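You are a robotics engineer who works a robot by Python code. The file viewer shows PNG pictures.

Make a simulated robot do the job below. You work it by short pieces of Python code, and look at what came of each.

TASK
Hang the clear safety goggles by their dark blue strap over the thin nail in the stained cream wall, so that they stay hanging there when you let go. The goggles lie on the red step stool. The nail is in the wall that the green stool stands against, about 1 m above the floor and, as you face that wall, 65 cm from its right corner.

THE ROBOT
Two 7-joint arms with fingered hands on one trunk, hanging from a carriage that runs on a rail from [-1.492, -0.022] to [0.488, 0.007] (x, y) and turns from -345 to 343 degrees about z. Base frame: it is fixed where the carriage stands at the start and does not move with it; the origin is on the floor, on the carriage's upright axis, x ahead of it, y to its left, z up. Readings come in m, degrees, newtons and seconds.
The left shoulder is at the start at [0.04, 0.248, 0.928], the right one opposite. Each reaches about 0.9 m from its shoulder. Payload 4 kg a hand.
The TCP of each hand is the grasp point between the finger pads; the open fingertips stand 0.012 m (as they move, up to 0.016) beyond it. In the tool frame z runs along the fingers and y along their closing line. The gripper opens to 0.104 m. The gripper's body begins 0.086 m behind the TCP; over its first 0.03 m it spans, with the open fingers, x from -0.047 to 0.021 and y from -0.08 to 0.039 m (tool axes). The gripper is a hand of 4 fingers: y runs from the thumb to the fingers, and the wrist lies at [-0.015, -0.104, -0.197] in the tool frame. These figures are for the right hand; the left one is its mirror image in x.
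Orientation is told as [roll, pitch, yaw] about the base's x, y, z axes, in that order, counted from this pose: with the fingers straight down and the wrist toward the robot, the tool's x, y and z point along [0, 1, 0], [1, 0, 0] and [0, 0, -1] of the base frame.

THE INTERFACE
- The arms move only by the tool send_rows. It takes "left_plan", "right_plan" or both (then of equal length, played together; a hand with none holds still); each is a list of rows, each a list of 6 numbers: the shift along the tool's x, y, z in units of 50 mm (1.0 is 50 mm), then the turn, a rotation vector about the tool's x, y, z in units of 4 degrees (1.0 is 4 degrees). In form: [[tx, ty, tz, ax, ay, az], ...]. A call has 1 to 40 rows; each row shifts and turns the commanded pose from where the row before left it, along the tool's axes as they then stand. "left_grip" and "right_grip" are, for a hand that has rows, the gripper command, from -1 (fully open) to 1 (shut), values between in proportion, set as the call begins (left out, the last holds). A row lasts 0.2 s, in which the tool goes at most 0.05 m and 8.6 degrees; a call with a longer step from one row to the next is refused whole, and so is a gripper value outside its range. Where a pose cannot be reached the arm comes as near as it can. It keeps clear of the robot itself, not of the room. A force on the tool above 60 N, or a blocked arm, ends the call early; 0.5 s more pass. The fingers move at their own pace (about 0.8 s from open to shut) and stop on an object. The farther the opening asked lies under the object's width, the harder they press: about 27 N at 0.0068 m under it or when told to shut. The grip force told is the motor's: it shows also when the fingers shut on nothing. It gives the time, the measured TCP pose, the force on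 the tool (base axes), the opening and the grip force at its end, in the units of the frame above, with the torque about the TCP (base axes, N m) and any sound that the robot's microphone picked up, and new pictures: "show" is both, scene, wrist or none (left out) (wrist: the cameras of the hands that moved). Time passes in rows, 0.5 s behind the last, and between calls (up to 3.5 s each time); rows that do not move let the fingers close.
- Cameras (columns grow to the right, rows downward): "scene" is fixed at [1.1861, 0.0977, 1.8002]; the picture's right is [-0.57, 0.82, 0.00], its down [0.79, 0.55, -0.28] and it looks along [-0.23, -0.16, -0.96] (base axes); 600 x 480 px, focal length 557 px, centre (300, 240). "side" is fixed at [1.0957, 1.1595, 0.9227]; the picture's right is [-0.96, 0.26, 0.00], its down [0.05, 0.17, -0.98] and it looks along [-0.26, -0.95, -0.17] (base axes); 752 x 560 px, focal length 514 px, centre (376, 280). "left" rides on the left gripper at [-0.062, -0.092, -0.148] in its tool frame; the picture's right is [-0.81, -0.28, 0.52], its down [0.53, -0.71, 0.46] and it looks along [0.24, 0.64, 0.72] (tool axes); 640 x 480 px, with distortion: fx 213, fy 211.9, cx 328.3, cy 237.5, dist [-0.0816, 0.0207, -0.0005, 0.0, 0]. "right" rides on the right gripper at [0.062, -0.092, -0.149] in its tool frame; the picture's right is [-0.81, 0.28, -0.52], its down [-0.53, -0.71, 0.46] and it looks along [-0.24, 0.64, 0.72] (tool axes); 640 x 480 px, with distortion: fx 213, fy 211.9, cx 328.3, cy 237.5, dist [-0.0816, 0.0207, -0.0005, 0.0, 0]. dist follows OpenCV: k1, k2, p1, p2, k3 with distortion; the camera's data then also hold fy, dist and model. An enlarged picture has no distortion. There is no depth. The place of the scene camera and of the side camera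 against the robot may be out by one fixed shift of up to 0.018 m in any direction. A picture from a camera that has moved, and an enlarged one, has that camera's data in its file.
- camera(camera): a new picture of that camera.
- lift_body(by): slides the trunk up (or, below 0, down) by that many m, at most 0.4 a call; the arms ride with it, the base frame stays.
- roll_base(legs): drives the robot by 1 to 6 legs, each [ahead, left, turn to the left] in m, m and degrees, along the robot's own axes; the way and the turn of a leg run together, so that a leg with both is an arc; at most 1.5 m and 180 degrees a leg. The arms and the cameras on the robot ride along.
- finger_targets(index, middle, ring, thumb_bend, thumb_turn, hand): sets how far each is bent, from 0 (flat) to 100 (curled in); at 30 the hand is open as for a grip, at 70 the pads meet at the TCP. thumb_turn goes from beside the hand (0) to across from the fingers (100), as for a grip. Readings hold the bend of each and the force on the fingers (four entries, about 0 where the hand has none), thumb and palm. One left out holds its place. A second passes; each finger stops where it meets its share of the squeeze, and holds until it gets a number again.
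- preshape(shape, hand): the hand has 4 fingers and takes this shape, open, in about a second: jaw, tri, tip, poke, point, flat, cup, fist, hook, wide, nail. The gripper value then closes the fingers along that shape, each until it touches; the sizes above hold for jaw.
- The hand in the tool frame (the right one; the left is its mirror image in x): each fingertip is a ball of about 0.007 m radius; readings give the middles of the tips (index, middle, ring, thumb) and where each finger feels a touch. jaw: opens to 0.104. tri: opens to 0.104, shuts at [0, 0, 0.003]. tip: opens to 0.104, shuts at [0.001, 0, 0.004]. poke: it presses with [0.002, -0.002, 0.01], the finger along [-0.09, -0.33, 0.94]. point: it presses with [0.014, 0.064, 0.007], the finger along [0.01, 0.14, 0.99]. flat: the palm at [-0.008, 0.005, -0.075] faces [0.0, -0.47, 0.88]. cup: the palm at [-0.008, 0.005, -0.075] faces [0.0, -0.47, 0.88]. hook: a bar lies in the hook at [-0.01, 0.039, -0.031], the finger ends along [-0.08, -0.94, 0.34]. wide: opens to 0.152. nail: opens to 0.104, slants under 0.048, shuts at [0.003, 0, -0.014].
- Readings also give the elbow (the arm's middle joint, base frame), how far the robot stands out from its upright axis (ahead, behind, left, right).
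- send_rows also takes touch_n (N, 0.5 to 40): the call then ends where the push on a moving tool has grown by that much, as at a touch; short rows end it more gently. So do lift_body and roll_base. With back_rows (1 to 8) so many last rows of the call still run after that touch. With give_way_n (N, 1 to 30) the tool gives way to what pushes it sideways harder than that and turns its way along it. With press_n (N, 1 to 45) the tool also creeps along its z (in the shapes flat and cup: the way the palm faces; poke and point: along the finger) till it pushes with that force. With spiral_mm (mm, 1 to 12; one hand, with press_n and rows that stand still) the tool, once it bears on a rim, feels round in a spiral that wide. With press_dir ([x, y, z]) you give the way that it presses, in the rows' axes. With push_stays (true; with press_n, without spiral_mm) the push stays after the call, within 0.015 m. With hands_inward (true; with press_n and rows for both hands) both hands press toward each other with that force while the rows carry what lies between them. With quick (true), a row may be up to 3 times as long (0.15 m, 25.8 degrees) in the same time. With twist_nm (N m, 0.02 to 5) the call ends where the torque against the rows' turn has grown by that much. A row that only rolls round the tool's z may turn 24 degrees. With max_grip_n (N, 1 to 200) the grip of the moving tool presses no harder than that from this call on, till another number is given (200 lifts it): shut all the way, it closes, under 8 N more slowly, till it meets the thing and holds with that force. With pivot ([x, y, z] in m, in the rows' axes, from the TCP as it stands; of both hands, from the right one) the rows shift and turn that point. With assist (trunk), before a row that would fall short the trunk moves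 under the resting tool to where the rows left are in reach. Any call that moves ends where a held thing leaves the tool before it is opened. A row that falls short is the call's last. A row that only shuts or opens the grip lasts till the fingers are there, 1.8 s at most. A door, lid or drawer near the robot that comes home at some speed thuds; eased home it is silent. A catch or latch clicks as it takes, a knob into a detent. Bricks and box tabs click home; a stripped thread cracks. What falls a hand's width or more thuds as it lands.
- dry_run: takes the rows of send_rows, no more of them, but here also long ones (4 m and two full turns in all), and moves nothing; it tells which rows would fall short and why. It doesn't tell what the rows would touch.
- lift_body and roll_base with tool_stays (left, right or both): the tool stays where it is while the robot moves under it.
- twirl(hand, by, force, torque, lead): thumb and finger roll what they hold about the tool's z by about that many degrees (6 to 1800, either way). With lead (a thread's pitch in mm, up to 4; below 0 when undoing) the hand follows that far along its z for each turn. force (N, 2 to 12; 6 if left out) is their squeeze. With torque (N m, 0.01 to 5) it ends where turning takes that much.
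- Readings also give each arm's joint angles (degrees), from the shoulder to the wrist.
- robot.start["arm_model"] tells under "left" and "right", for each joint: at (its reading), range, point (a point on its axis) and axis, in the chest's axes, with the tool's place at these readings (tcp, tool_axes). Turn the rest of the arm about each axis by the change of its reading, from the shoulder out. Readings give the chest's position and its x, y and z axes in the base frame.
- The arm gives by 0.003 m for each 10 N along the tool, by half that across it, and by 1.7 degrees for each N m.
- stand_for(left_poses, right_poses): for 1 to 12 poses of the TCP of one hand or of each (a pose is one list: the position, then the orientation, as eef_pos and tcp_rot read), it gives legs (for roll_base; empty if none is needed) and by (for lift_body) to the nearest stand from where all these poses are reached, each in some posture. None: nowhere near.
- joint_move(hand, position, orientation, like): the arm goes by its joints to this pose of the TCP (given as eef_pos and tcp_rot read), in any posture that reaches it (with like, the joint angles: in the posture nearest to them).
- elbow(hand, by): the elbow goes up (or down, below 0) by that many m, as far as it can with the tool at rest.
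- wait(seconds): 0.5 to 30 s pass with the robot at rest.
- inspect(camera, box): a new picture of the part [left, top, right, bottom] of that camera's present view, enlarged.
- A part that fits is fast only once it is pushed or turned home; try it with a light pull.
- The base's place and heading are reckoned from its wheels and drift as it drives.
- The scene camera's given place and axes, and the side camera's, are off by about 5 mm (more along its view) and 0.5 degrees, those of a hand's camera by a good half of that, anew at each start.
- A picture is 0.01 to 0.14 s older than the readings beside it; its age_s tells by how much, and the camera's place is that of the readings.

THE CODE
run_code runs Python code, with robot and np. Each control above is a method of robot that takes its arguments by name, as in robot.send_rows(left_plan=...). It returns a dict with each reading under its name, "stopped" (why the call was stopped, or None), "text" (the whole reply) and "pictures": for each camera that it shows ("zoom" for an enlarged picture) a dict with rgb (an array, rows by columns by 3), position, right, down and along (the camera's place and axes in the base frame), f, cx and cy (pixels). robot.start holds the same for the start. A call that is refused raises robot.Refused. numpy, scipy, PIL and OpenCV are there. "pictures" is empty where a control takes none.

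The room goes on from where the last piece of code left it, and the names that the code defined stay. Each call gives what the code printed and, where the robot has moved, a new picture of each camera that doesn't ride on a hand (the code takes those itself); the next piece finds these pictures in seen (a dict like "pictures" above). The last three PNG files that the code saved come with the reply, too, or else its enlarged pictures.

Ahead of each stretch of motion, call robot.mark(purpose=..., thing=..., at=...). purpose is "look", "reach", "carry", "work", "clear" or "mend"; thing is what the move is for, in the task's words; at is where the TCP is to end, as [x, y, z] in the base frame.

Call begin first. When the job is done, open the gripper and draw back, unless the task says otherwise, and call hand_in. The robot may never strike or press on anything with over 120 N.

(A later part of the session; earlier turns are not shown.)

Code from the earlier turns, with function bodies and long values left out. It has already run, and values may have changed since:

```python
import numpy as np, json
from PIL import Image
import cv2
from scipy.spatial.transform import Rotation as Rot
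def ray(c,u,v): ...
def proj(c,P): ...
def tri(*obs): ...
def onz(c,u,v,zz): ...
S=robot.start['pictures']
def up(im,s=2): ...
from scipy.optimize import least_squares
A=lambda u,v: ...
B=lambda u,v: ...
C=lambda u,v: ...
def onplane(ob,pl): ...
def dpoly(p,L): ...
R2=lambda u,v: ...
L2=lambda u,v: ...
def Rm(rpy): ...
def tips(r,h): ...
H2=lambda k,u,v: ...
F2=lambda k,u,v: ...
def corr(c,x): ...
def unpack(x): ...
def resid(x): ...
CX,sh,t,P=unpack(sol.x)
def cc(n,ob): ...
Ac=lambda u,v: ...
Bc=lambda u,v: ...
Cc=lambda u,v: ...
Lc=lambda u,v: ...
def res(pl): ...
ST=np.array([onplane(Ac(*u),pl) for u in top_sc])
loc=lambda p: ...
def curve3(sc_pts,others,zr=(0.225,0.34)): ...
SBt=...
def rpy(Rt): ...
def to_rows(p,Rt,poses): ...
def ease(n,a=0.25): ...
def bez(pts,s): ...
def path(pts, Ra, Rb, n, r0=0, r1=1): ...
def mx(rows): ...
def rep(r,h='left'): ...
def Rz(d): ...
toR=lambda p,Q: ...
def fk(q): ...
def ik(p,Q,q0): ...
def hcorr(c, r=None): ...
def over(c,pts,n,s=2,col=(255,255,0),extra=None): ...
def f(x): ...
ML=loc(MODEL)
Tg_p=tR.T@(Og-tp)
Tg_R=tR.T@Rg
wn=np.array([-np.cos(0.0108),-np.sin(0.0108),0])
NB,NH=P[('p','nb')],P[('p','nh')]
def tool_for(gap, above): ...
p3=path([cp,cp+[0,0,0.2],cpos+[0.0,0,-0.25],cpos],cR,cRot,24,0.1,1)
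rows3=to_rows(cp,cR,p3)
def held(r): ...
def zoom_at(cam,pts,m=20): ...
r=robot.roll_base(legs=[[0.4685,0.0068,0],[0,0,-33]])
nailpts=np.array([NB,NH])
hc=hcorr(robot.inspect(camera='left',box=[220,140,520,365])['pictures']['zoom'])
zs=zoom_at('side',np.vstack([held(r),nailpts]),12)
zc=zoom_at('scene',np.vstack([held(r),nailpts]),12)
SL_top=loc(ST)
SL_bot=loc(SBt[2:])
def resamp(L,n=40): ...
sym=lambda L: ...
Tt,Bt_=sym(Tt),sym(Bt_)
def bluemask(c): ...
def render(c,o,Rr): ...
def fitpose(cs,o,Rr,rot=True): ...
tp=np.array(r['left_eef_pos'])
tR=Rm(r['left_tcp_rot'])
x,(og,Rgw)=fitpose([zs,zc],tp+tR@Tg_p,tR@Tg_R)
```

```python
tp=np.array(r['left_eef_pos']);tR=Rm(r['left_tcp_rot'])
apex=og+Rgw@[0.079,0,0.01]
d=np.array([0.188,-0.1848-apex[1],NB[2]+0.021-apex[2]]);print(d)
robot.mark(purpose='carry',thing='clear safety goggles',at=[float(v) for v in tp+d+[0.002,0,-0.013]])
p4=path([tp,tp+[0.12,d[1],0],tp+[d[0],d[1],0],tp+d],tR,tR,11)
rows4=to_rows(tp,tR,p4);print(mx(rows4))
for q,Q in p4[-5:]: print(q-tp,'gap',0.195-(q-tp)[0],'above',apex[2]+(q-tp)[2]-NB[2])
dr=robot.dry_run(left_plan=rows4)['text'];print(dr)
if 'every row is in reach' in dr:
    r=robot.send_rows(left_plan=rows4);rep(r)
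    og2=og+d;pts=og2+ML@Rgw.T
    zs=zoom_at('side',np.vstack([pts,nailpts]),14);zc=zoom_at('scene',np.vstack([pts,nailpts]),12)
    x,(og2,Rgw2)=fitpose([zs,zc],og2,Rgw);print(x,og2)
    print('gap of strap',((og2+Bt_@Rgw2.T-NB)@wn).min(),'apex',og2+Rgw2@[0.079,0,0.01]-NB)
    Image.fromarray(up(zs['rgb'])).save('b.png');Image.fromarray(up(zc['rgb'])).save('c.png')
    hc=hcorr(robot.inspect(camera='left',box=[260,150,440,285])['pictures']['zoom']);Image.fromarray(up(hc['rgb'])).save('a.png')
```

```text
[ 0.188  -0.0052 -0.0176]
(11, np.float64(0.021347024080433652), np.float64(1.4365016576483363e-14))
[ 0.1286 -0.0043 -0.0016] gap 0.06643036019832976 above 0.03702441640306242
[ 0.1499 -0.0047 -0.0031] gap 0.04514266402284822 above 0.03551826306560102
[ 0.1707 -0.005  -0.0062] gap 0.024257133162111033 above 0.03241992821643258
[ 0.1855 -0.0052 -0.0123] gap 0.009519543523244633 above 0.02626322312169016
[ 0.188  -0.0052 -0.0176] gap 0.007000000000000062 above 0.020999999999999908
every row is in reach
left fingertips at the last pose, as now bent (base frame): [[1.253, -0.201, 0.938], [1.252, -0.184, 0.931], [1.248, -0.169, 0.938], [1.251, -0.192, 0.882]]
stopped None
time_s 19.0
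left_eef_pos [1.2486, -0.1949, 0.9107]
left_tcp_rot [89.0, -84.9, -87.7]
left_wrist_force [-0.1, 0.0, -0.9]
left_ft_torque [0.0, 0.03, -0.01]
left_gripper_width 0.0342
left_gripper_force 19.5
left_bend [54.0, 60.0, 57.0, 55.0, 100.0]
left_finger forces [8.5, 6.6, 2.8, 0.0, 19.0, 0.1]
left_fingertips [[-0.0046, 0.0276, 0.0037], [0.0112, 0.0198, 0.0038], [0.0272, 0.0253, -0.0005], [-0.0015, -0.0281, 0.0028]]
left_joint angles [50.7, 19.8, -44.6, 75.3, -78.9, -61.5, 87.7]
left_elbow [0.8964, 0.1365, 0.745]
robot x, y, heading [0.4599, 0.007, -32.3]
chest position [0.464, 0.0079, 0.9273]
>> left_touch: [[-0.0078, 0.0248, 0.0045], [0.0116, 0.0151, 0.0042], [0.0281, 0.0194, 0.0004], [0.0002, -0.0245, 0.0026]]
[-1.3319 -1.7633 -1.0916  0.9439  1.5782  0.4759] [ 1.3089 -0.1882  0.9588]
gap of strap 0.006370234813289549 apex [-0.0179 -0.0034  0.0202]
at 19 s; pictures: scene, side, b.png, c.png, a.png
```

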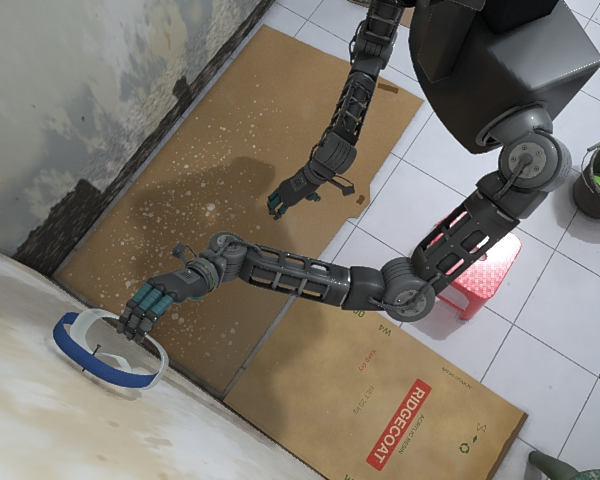

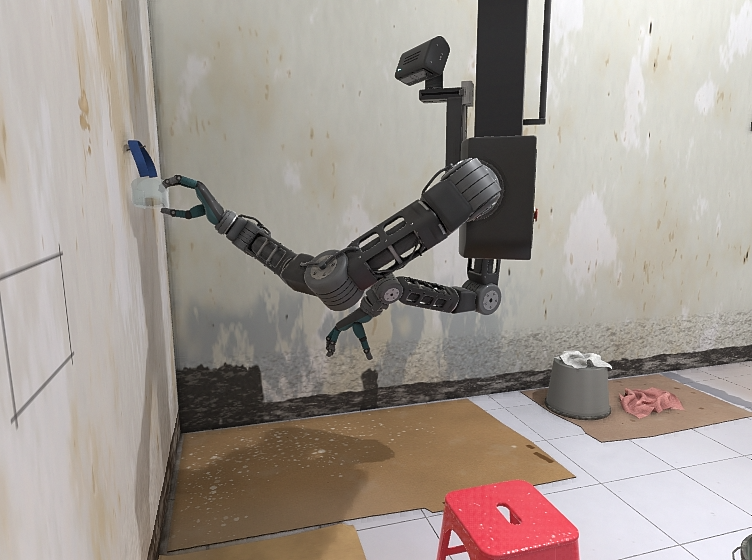

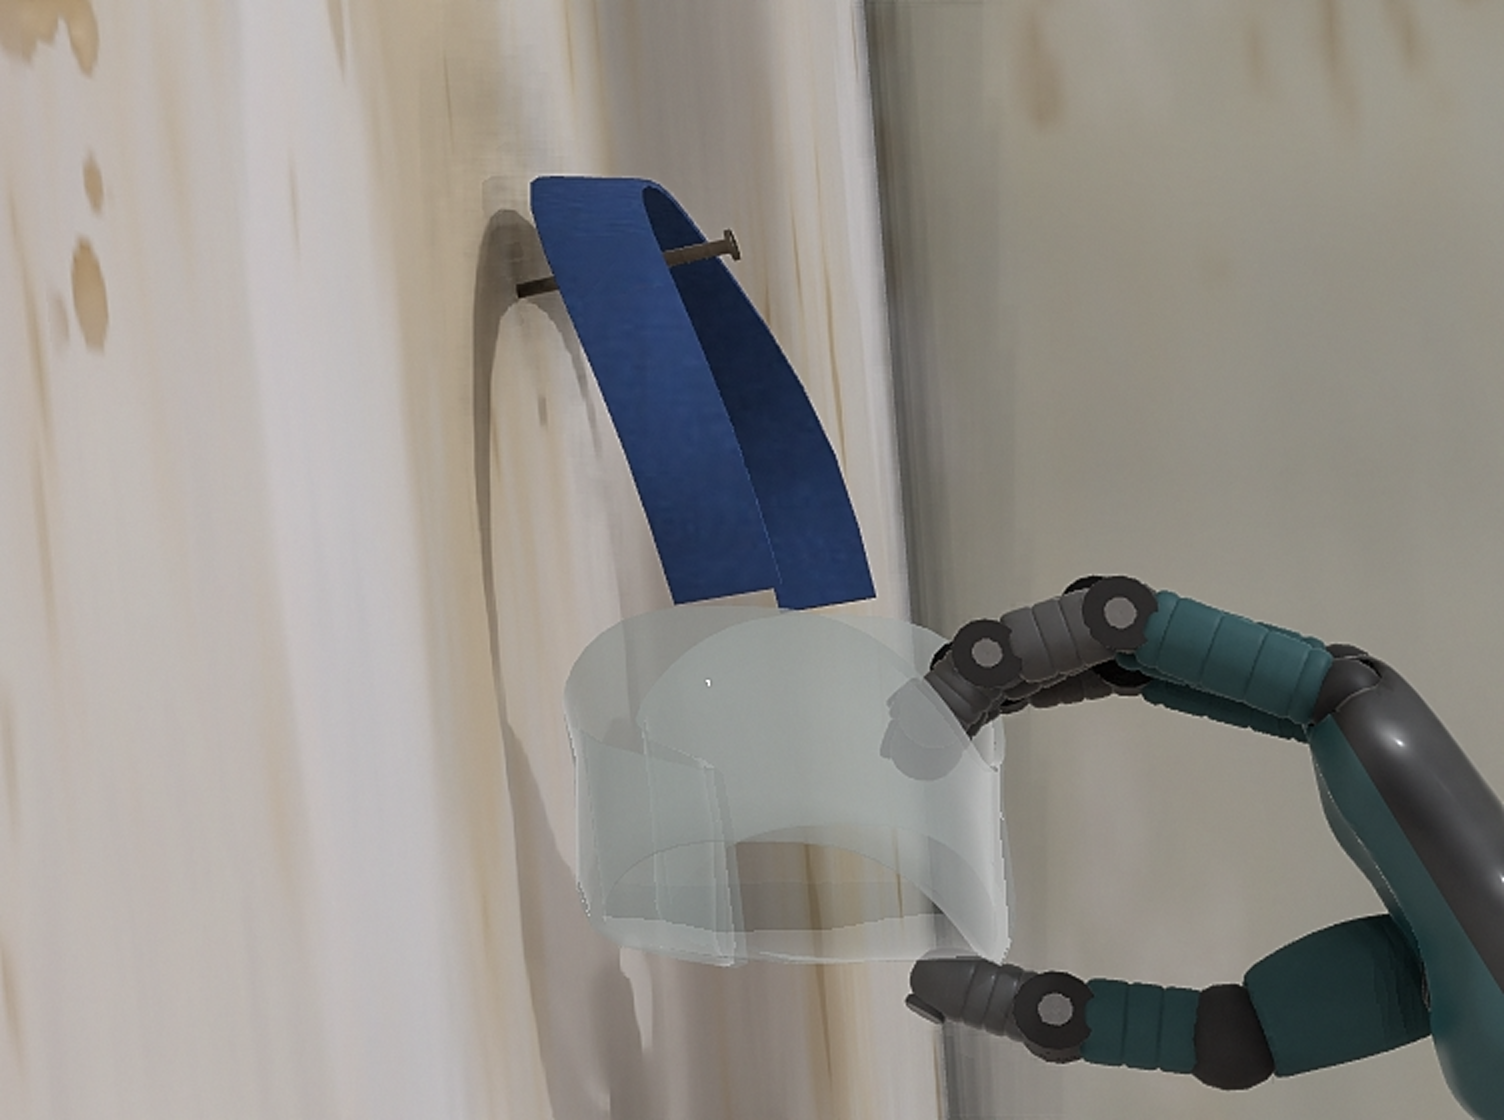

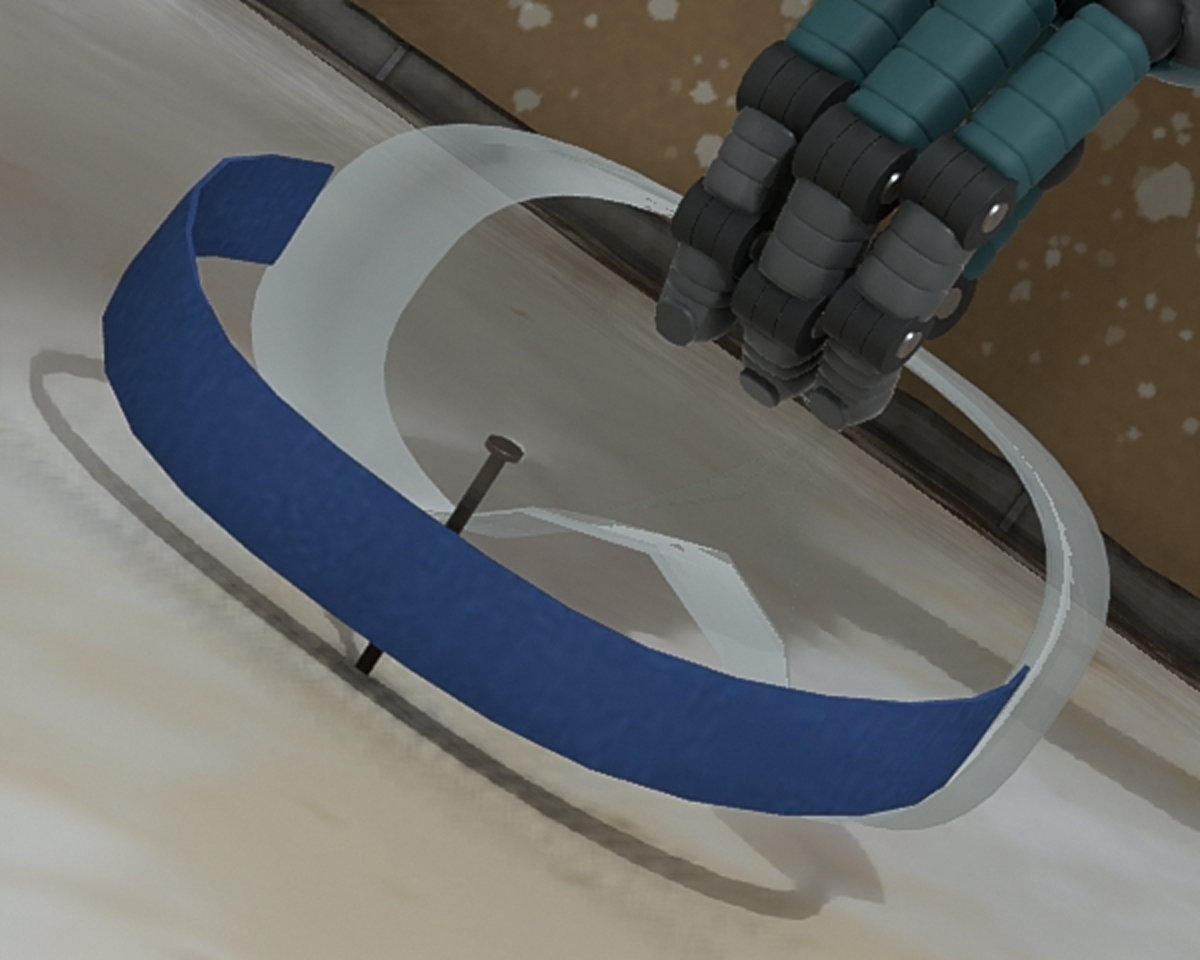

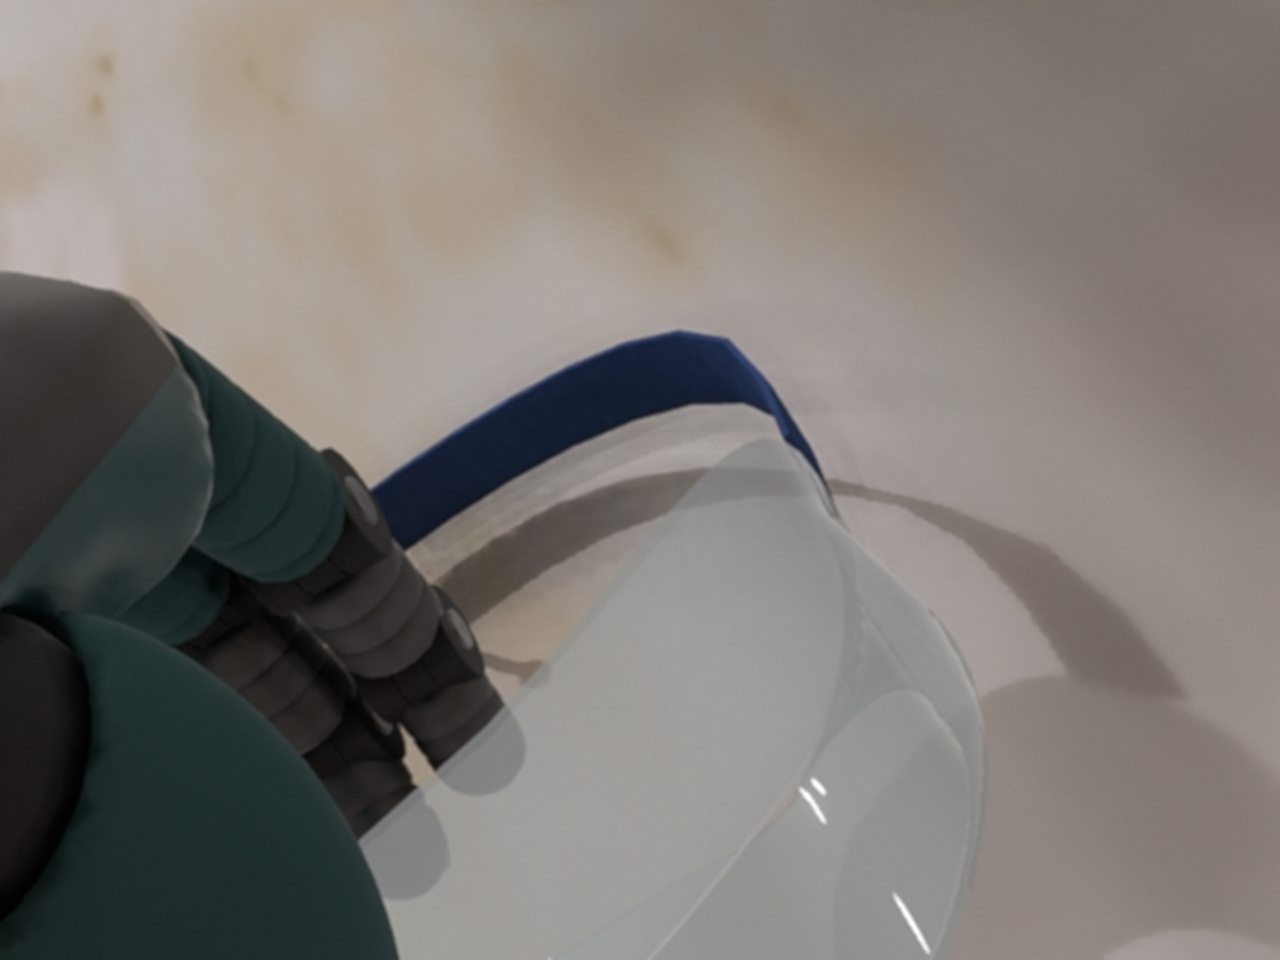

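```python
tp=np.array(r['left_eef_pos']);tR=Rm(r['left_tcp_rot'])
d2=np.array([0.003,0.003,-0.0125])
p5=path([tp,tp+[0.003,0.003,-0.004],tp+d2],tR,tR,5)
r=robot.send_rows(left_plan=to_rows(tp,tR,p5),touch_n=2.5);rep(r)
og3=og2+np.array(r['left_eef_pos'])-tp;pts=og3+ML@Rgw2.T
zs=zoom_at('side',np.vstack([pts,nailpts]),14);zc=zoom_at('scene',np.vstack([pts,nailpts]),12)
x,(og3,Rgw3)=fitpose([zs,zc],og3,Rgw2);print(x,og3)
print('gap of strap',((og3+Bt_@Rgw3.T-NB)@wn).min(),'apex',og3+Rgw3@[0.079,0,0.01]-NB)
Image.fromarray(up(zs['rgb'])).save('b.png');Image.fromarray(up(zc['rgb'])).save('c.png')
```

```text
stopped None
time_s 20.4
left_eef_pos [1.2515, -0.1926, 0.8974]
left_tcp_rot [89.1, -84.8, -87.9]
left_wrist_force [-0.5, 0.5, 0.6]
left_ft_torque [-0.01, -0.03, 0.0]
left_gripper_width 0.0338
left_gripper_force 20.2
left_bend [53.0, 60.0, 56.0, 55.0, 100.0]
left_finger forces [9.3, 7.2, 4.2, 0.0, 19.5, 0.0]
left_fingertips [[-0.0058, 0.0284, 0.0038], [0.0112, 0.0198, 0.0038], [0.0272, 0.0253, -0.0005], [0.0001, -0.0282, 0.0026]]
left_joint angles [49.9, 20.3, -45.0, 74.5, -79.8, -61.8, 89.7]
left_elbow [0.8927, 0.1394, 0.7403]
robot x, y, heading [0.46, 0.007, -32.3]
chest position [0.4651, 0.0077, 0.9272]
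>> left_touch: [[-0.0084, 0.0248, 0.0039], [0.0108, 0.0157, 0.0045], [0.0286, 0.0207, 0.0004], [0.0013, -0.0244, 0.0026]]
[0.933  1.6541 0.9015 0.3493 0.0612 0.3324] [ 1.3127 -0.1843  0.9464]
gap of strap 0.0023553010486224656 apex [-0.014   0.0001  0.0078]
at 20 s; pictures: scene, side, b.png, c.png
```

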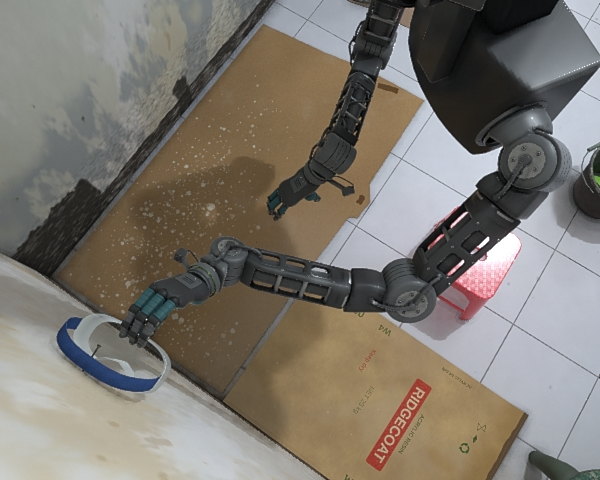

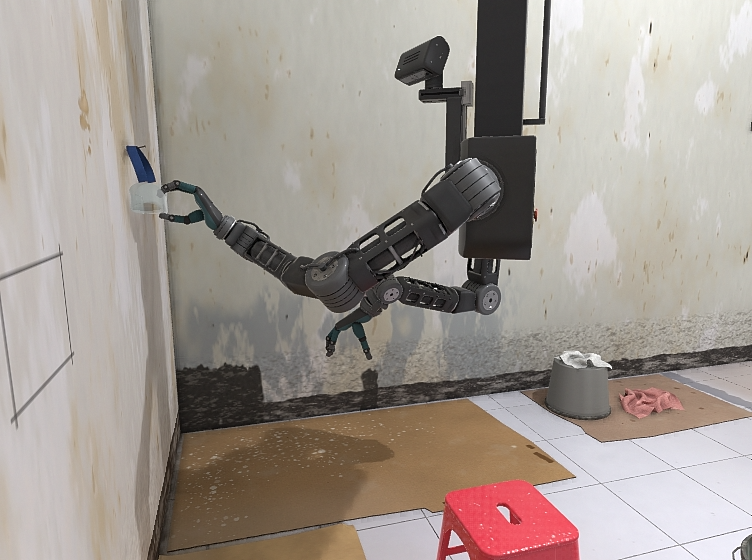

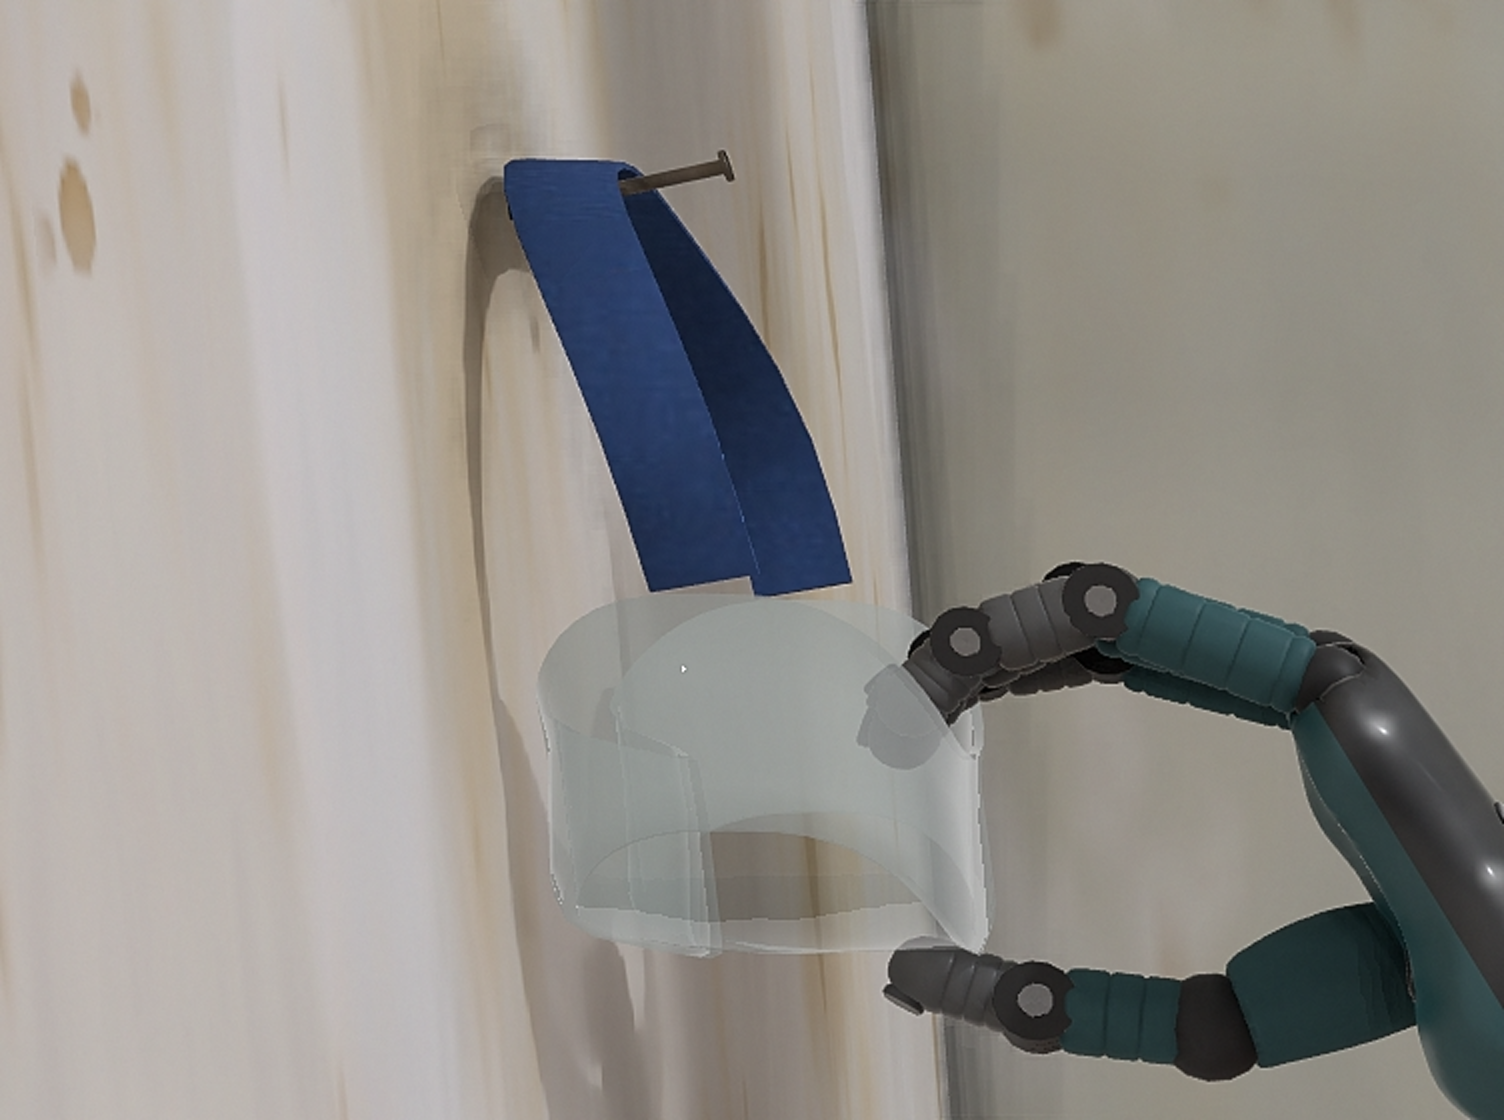

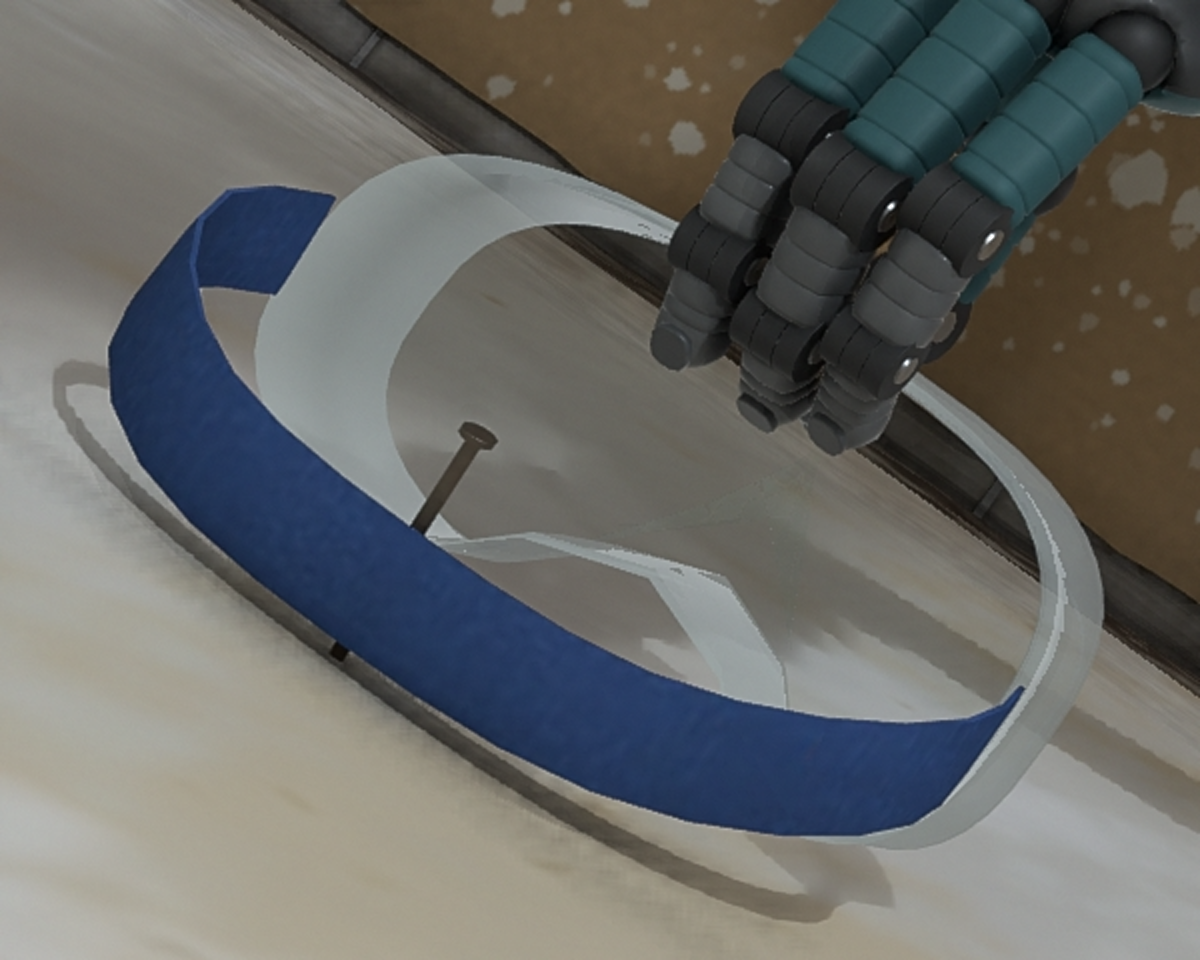

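```python
tp=np.array(r['left_eef_pos']);tR=Rm(r['left_tcp_rot'])
back=tp+[-0.16,0,0]
robot.mark(purpose='clear',thing='clear safety goggles',at=[float(v) for v in back])
r=robot.send_rows(left_plan=[[0]*6],left_grip=-1);rep(r)
zs=zoom_at('side',np.vstack([pts,nailpts]),18);zc=zoom_at('scene',np.vstack([pts,nailpts]),12)
x,(og4,Rgw4)=fitpose([zs,zc],og3,Rgw3);print(x,og4)
print('gap of strap',((og4+Bt_@Rgw4.T-NB)@wn).min(),'apex',og4+Rgw4@[0.079,0,0.01]-NB)
Image.fromarray(up(zs['rgb'])).save('b.png');Image.fromarray(up(zc['rgb'])).save('c.png')
```

```text
stopped None
time_s 25.6
left_eef_pos [1.251, -0.1927, 0.897]
left_tcp_rot [88.8, -84.9, -87.6]
left_wrist_force [-0.5, -0.7, 0.5]
left_ft_torque [-0.04, 0.02, -0.04]
left_gripper_width 0.0956
left_gripper_force 0.0
left_bend [30.0, 30.0, 30.0, 34.0, 97.0]
left_finger forces [0.0, 0.0, 0.1, 0.0, 0.0, 0.0]
left_fingertips [[-0.0066, 0.0589, 0.0034], [0.0107, 0.059, 0.0038], [0.027, 0.0586, 0.0003], [0.0003, -0.0601, 0.001]]
left_joint angles [49.9, 20.2, -45.0, 74.5, -79.8, -61.8, 89.7]
left_elbow [0.8927, 0.1394, 0.7403]
robot x, y, heading [0.4599, 0.007, -32.3]
chest position [0.4647, 0.0078, 0.9271]
[ 2.2244 -0.081   0.0683  0.2783 -1.1132 -0.3823] [ 1.315  -0.1844  0.9465]
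gap of strap 0.0017491260723012058 apex [-0.0133 -0.0003  0.0077]
at 26 s; pictures: scene, side, b.png, c.png
```

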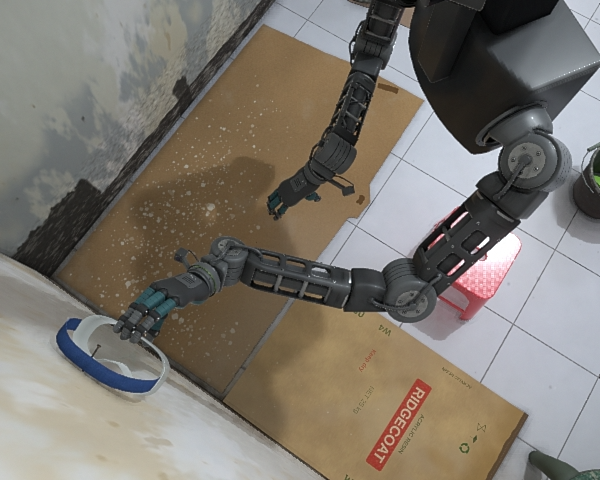

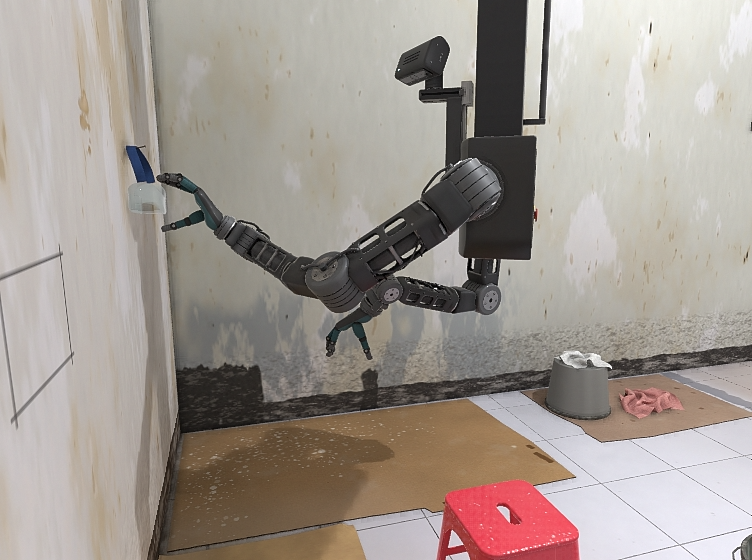

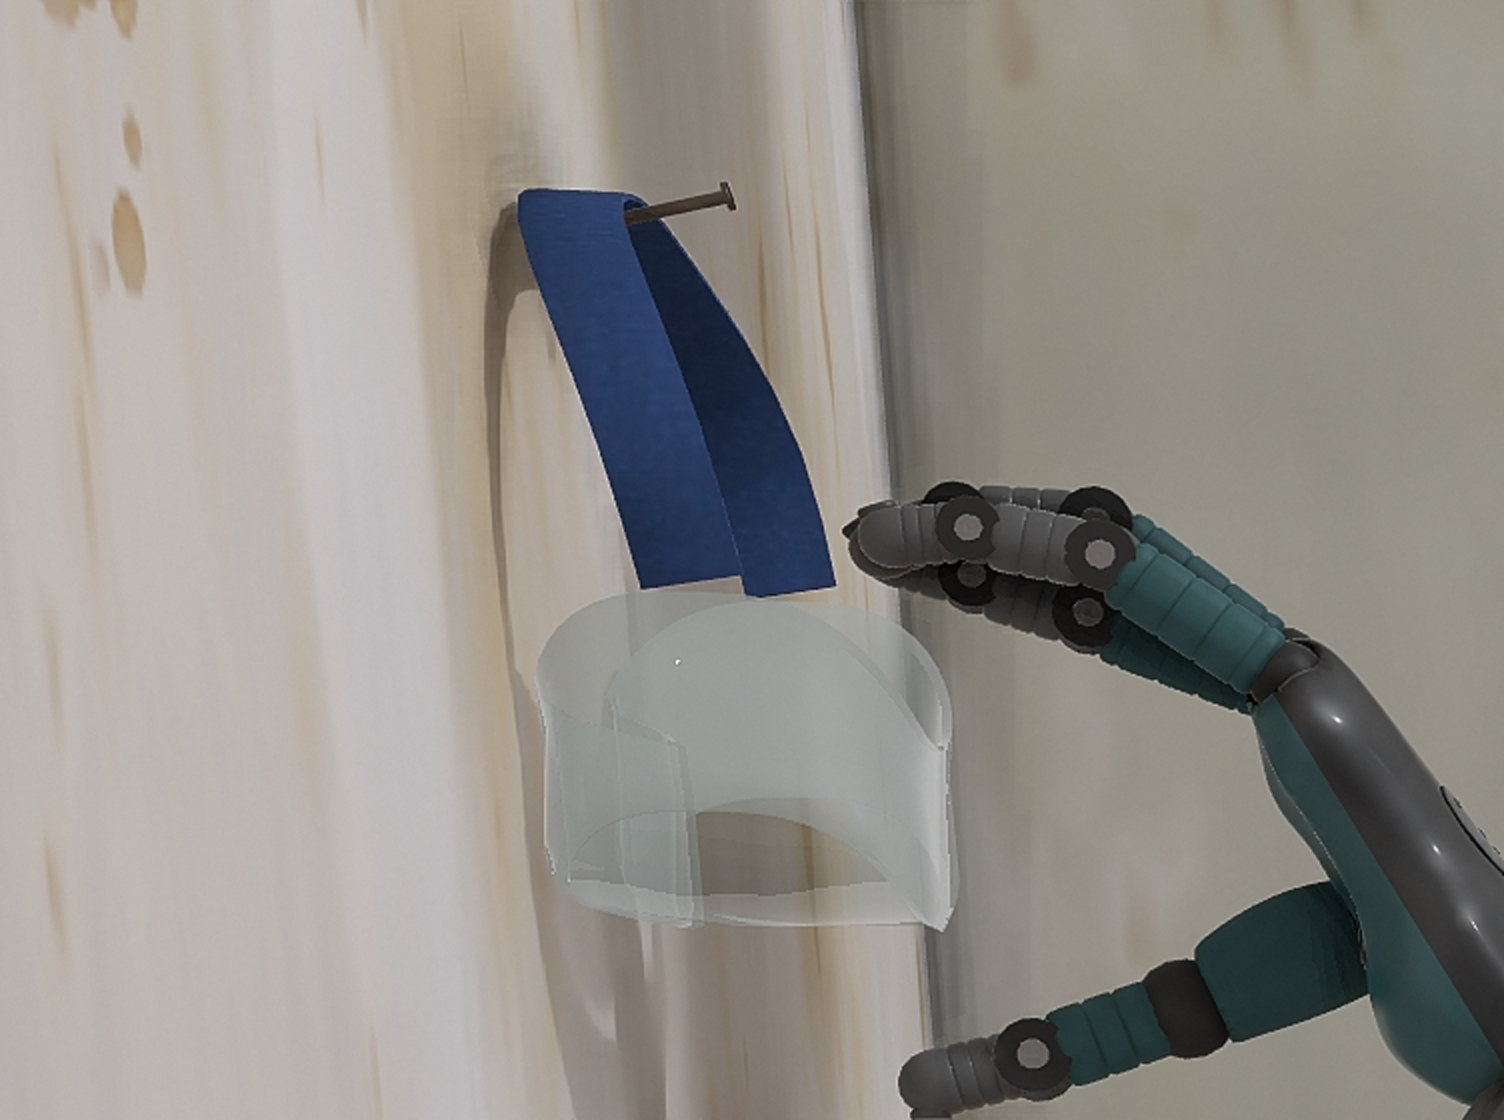

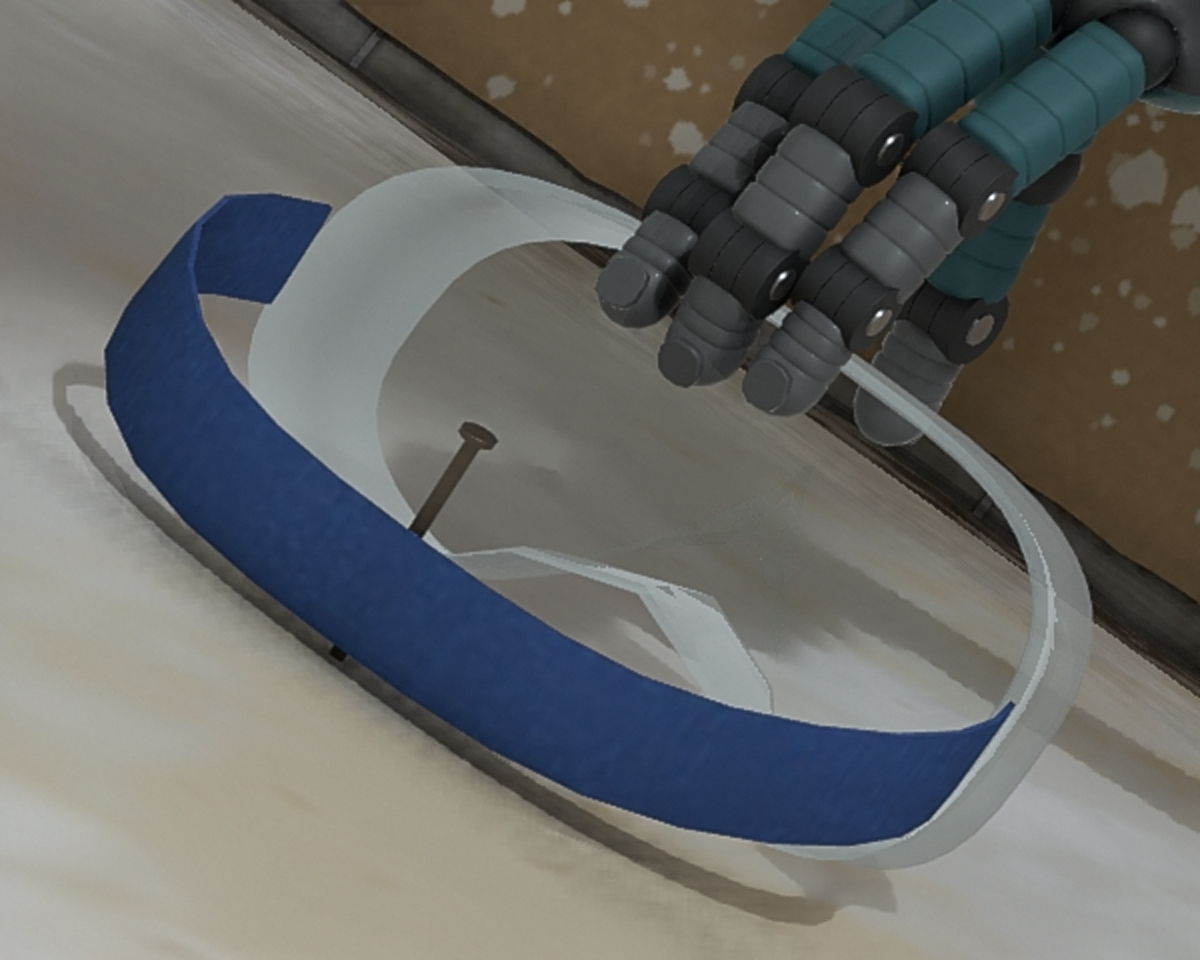

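```python
tp=np.array(r['left_eef_pos']);tR=Rm(r['left_tcp_rot'])
p6=path([tp,back],tR,tR,8)
r=robot.send_rows(left_plan=to_rows(tp,tR,p6));rep(r)
zs=zoom_at('side',np.vstack([pts,nailpts]),18);zc=zoom_at('scene',np.vstack([pts,nailpts]),12)
x,(og5,Rgw5)=fitpose([zs,zc],og4,Rgw4);print(x,og5)
print('gap of strap',((og5+Bt_@Rgw5.T-NB)@wn).min(),'apex',og5+Rgw5@[0.079,0,0.01]-NB)
Image.fromarray(zs['rgb']).save('b.png');Image.fromarray(zc['rgb']).save('c.png')
Image.fromarray(robot.inspect(camera='left',box=[260,180,500,360])['pictures']['zoom']['rgb']).save('a.png')
```

```text
stopped None
time_s 30.5
left_eef_pos [1.0913, -0.1913, 0.8981]
left_tcp_rot [88.8, -84.9, -87.6]
left_wrist_force [1.0, 0.4, 0.2]
left_ft_torque [0.0, -0.01, -0.04]
left_gripper_width 0.0956
left_gripper_force 0.0
left_bend [30.0, 30.0, 30.0, 34.0, 97.0]
left_finger forces [0.0, 0.0, 0.0, 0.0, 0.0, 0.1]
left_fingertips [[-0.0066, 0.0589, 0.0034], [0.0107, 0.059, 0.0038], [0.027, 0.0586, 0.0003], [0.0003, -0.0601, 0.001]]
left_joint angles [37.0, 20.2, -48.0, 102.7, -80.9, -72.8, 70.0]
left_elbow [0.8512, 0.1623, 0.6913]
robot x, y, heading [0.4599, 0.007, -32.3]
chest position [0.4656, 0.007, 0.9287]
[ 0.1338 -0.0308  0.0905  0.0319 -0.1135 -0.026 ] [ 1.3151 -0.1844  0.9466]
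gap of strap 0.0017757771952729754 apex [-0.0134 -0.0004  0.0078]
at 32 s; pictures: scene, side, b.png, c.png, a.png
```

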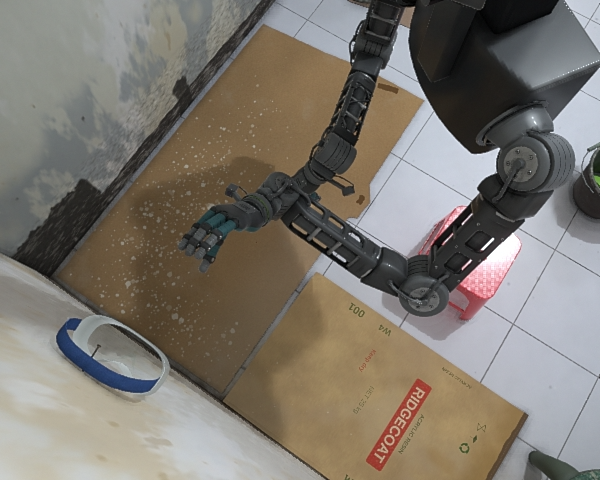

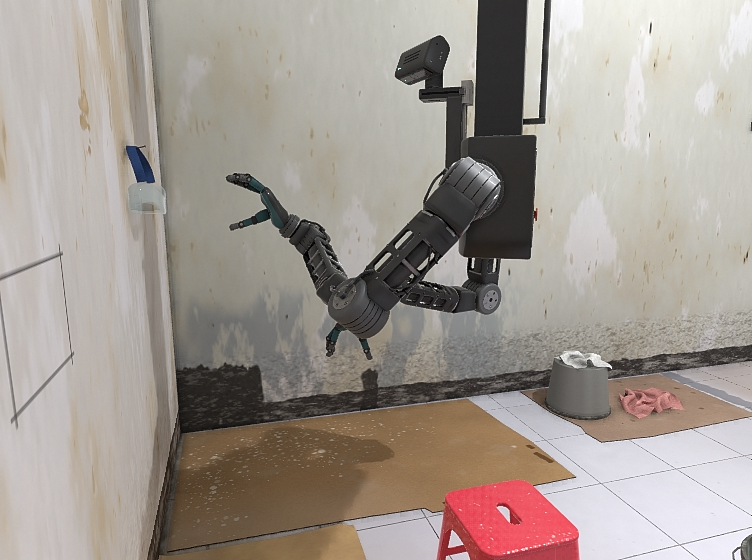

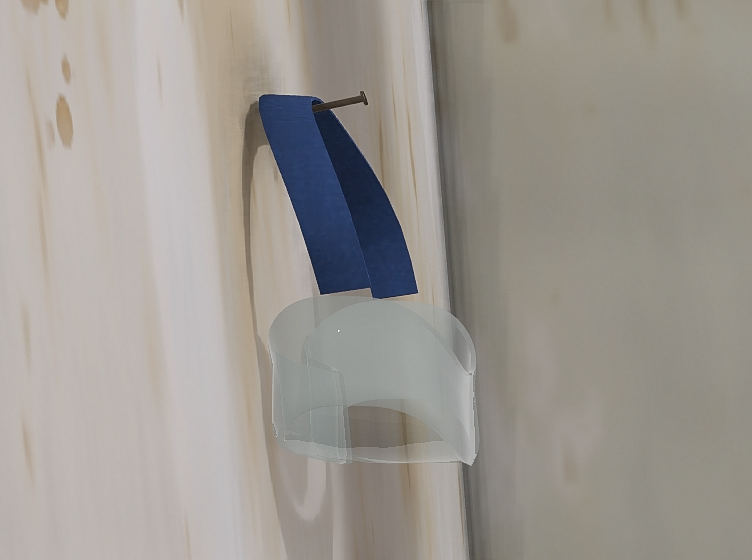

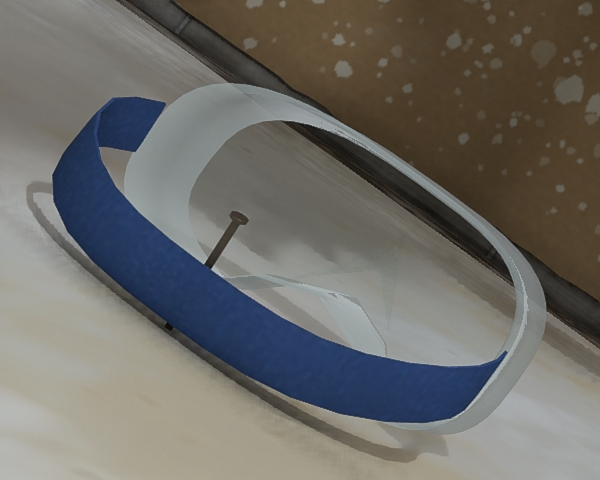

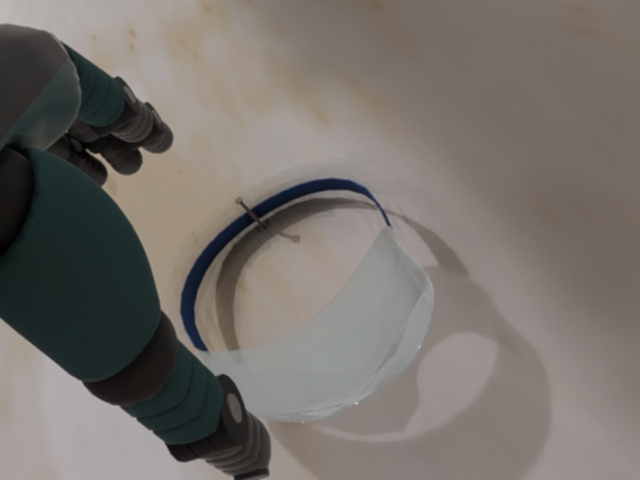

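Request:
hand_in()

```text
Handed in.
```

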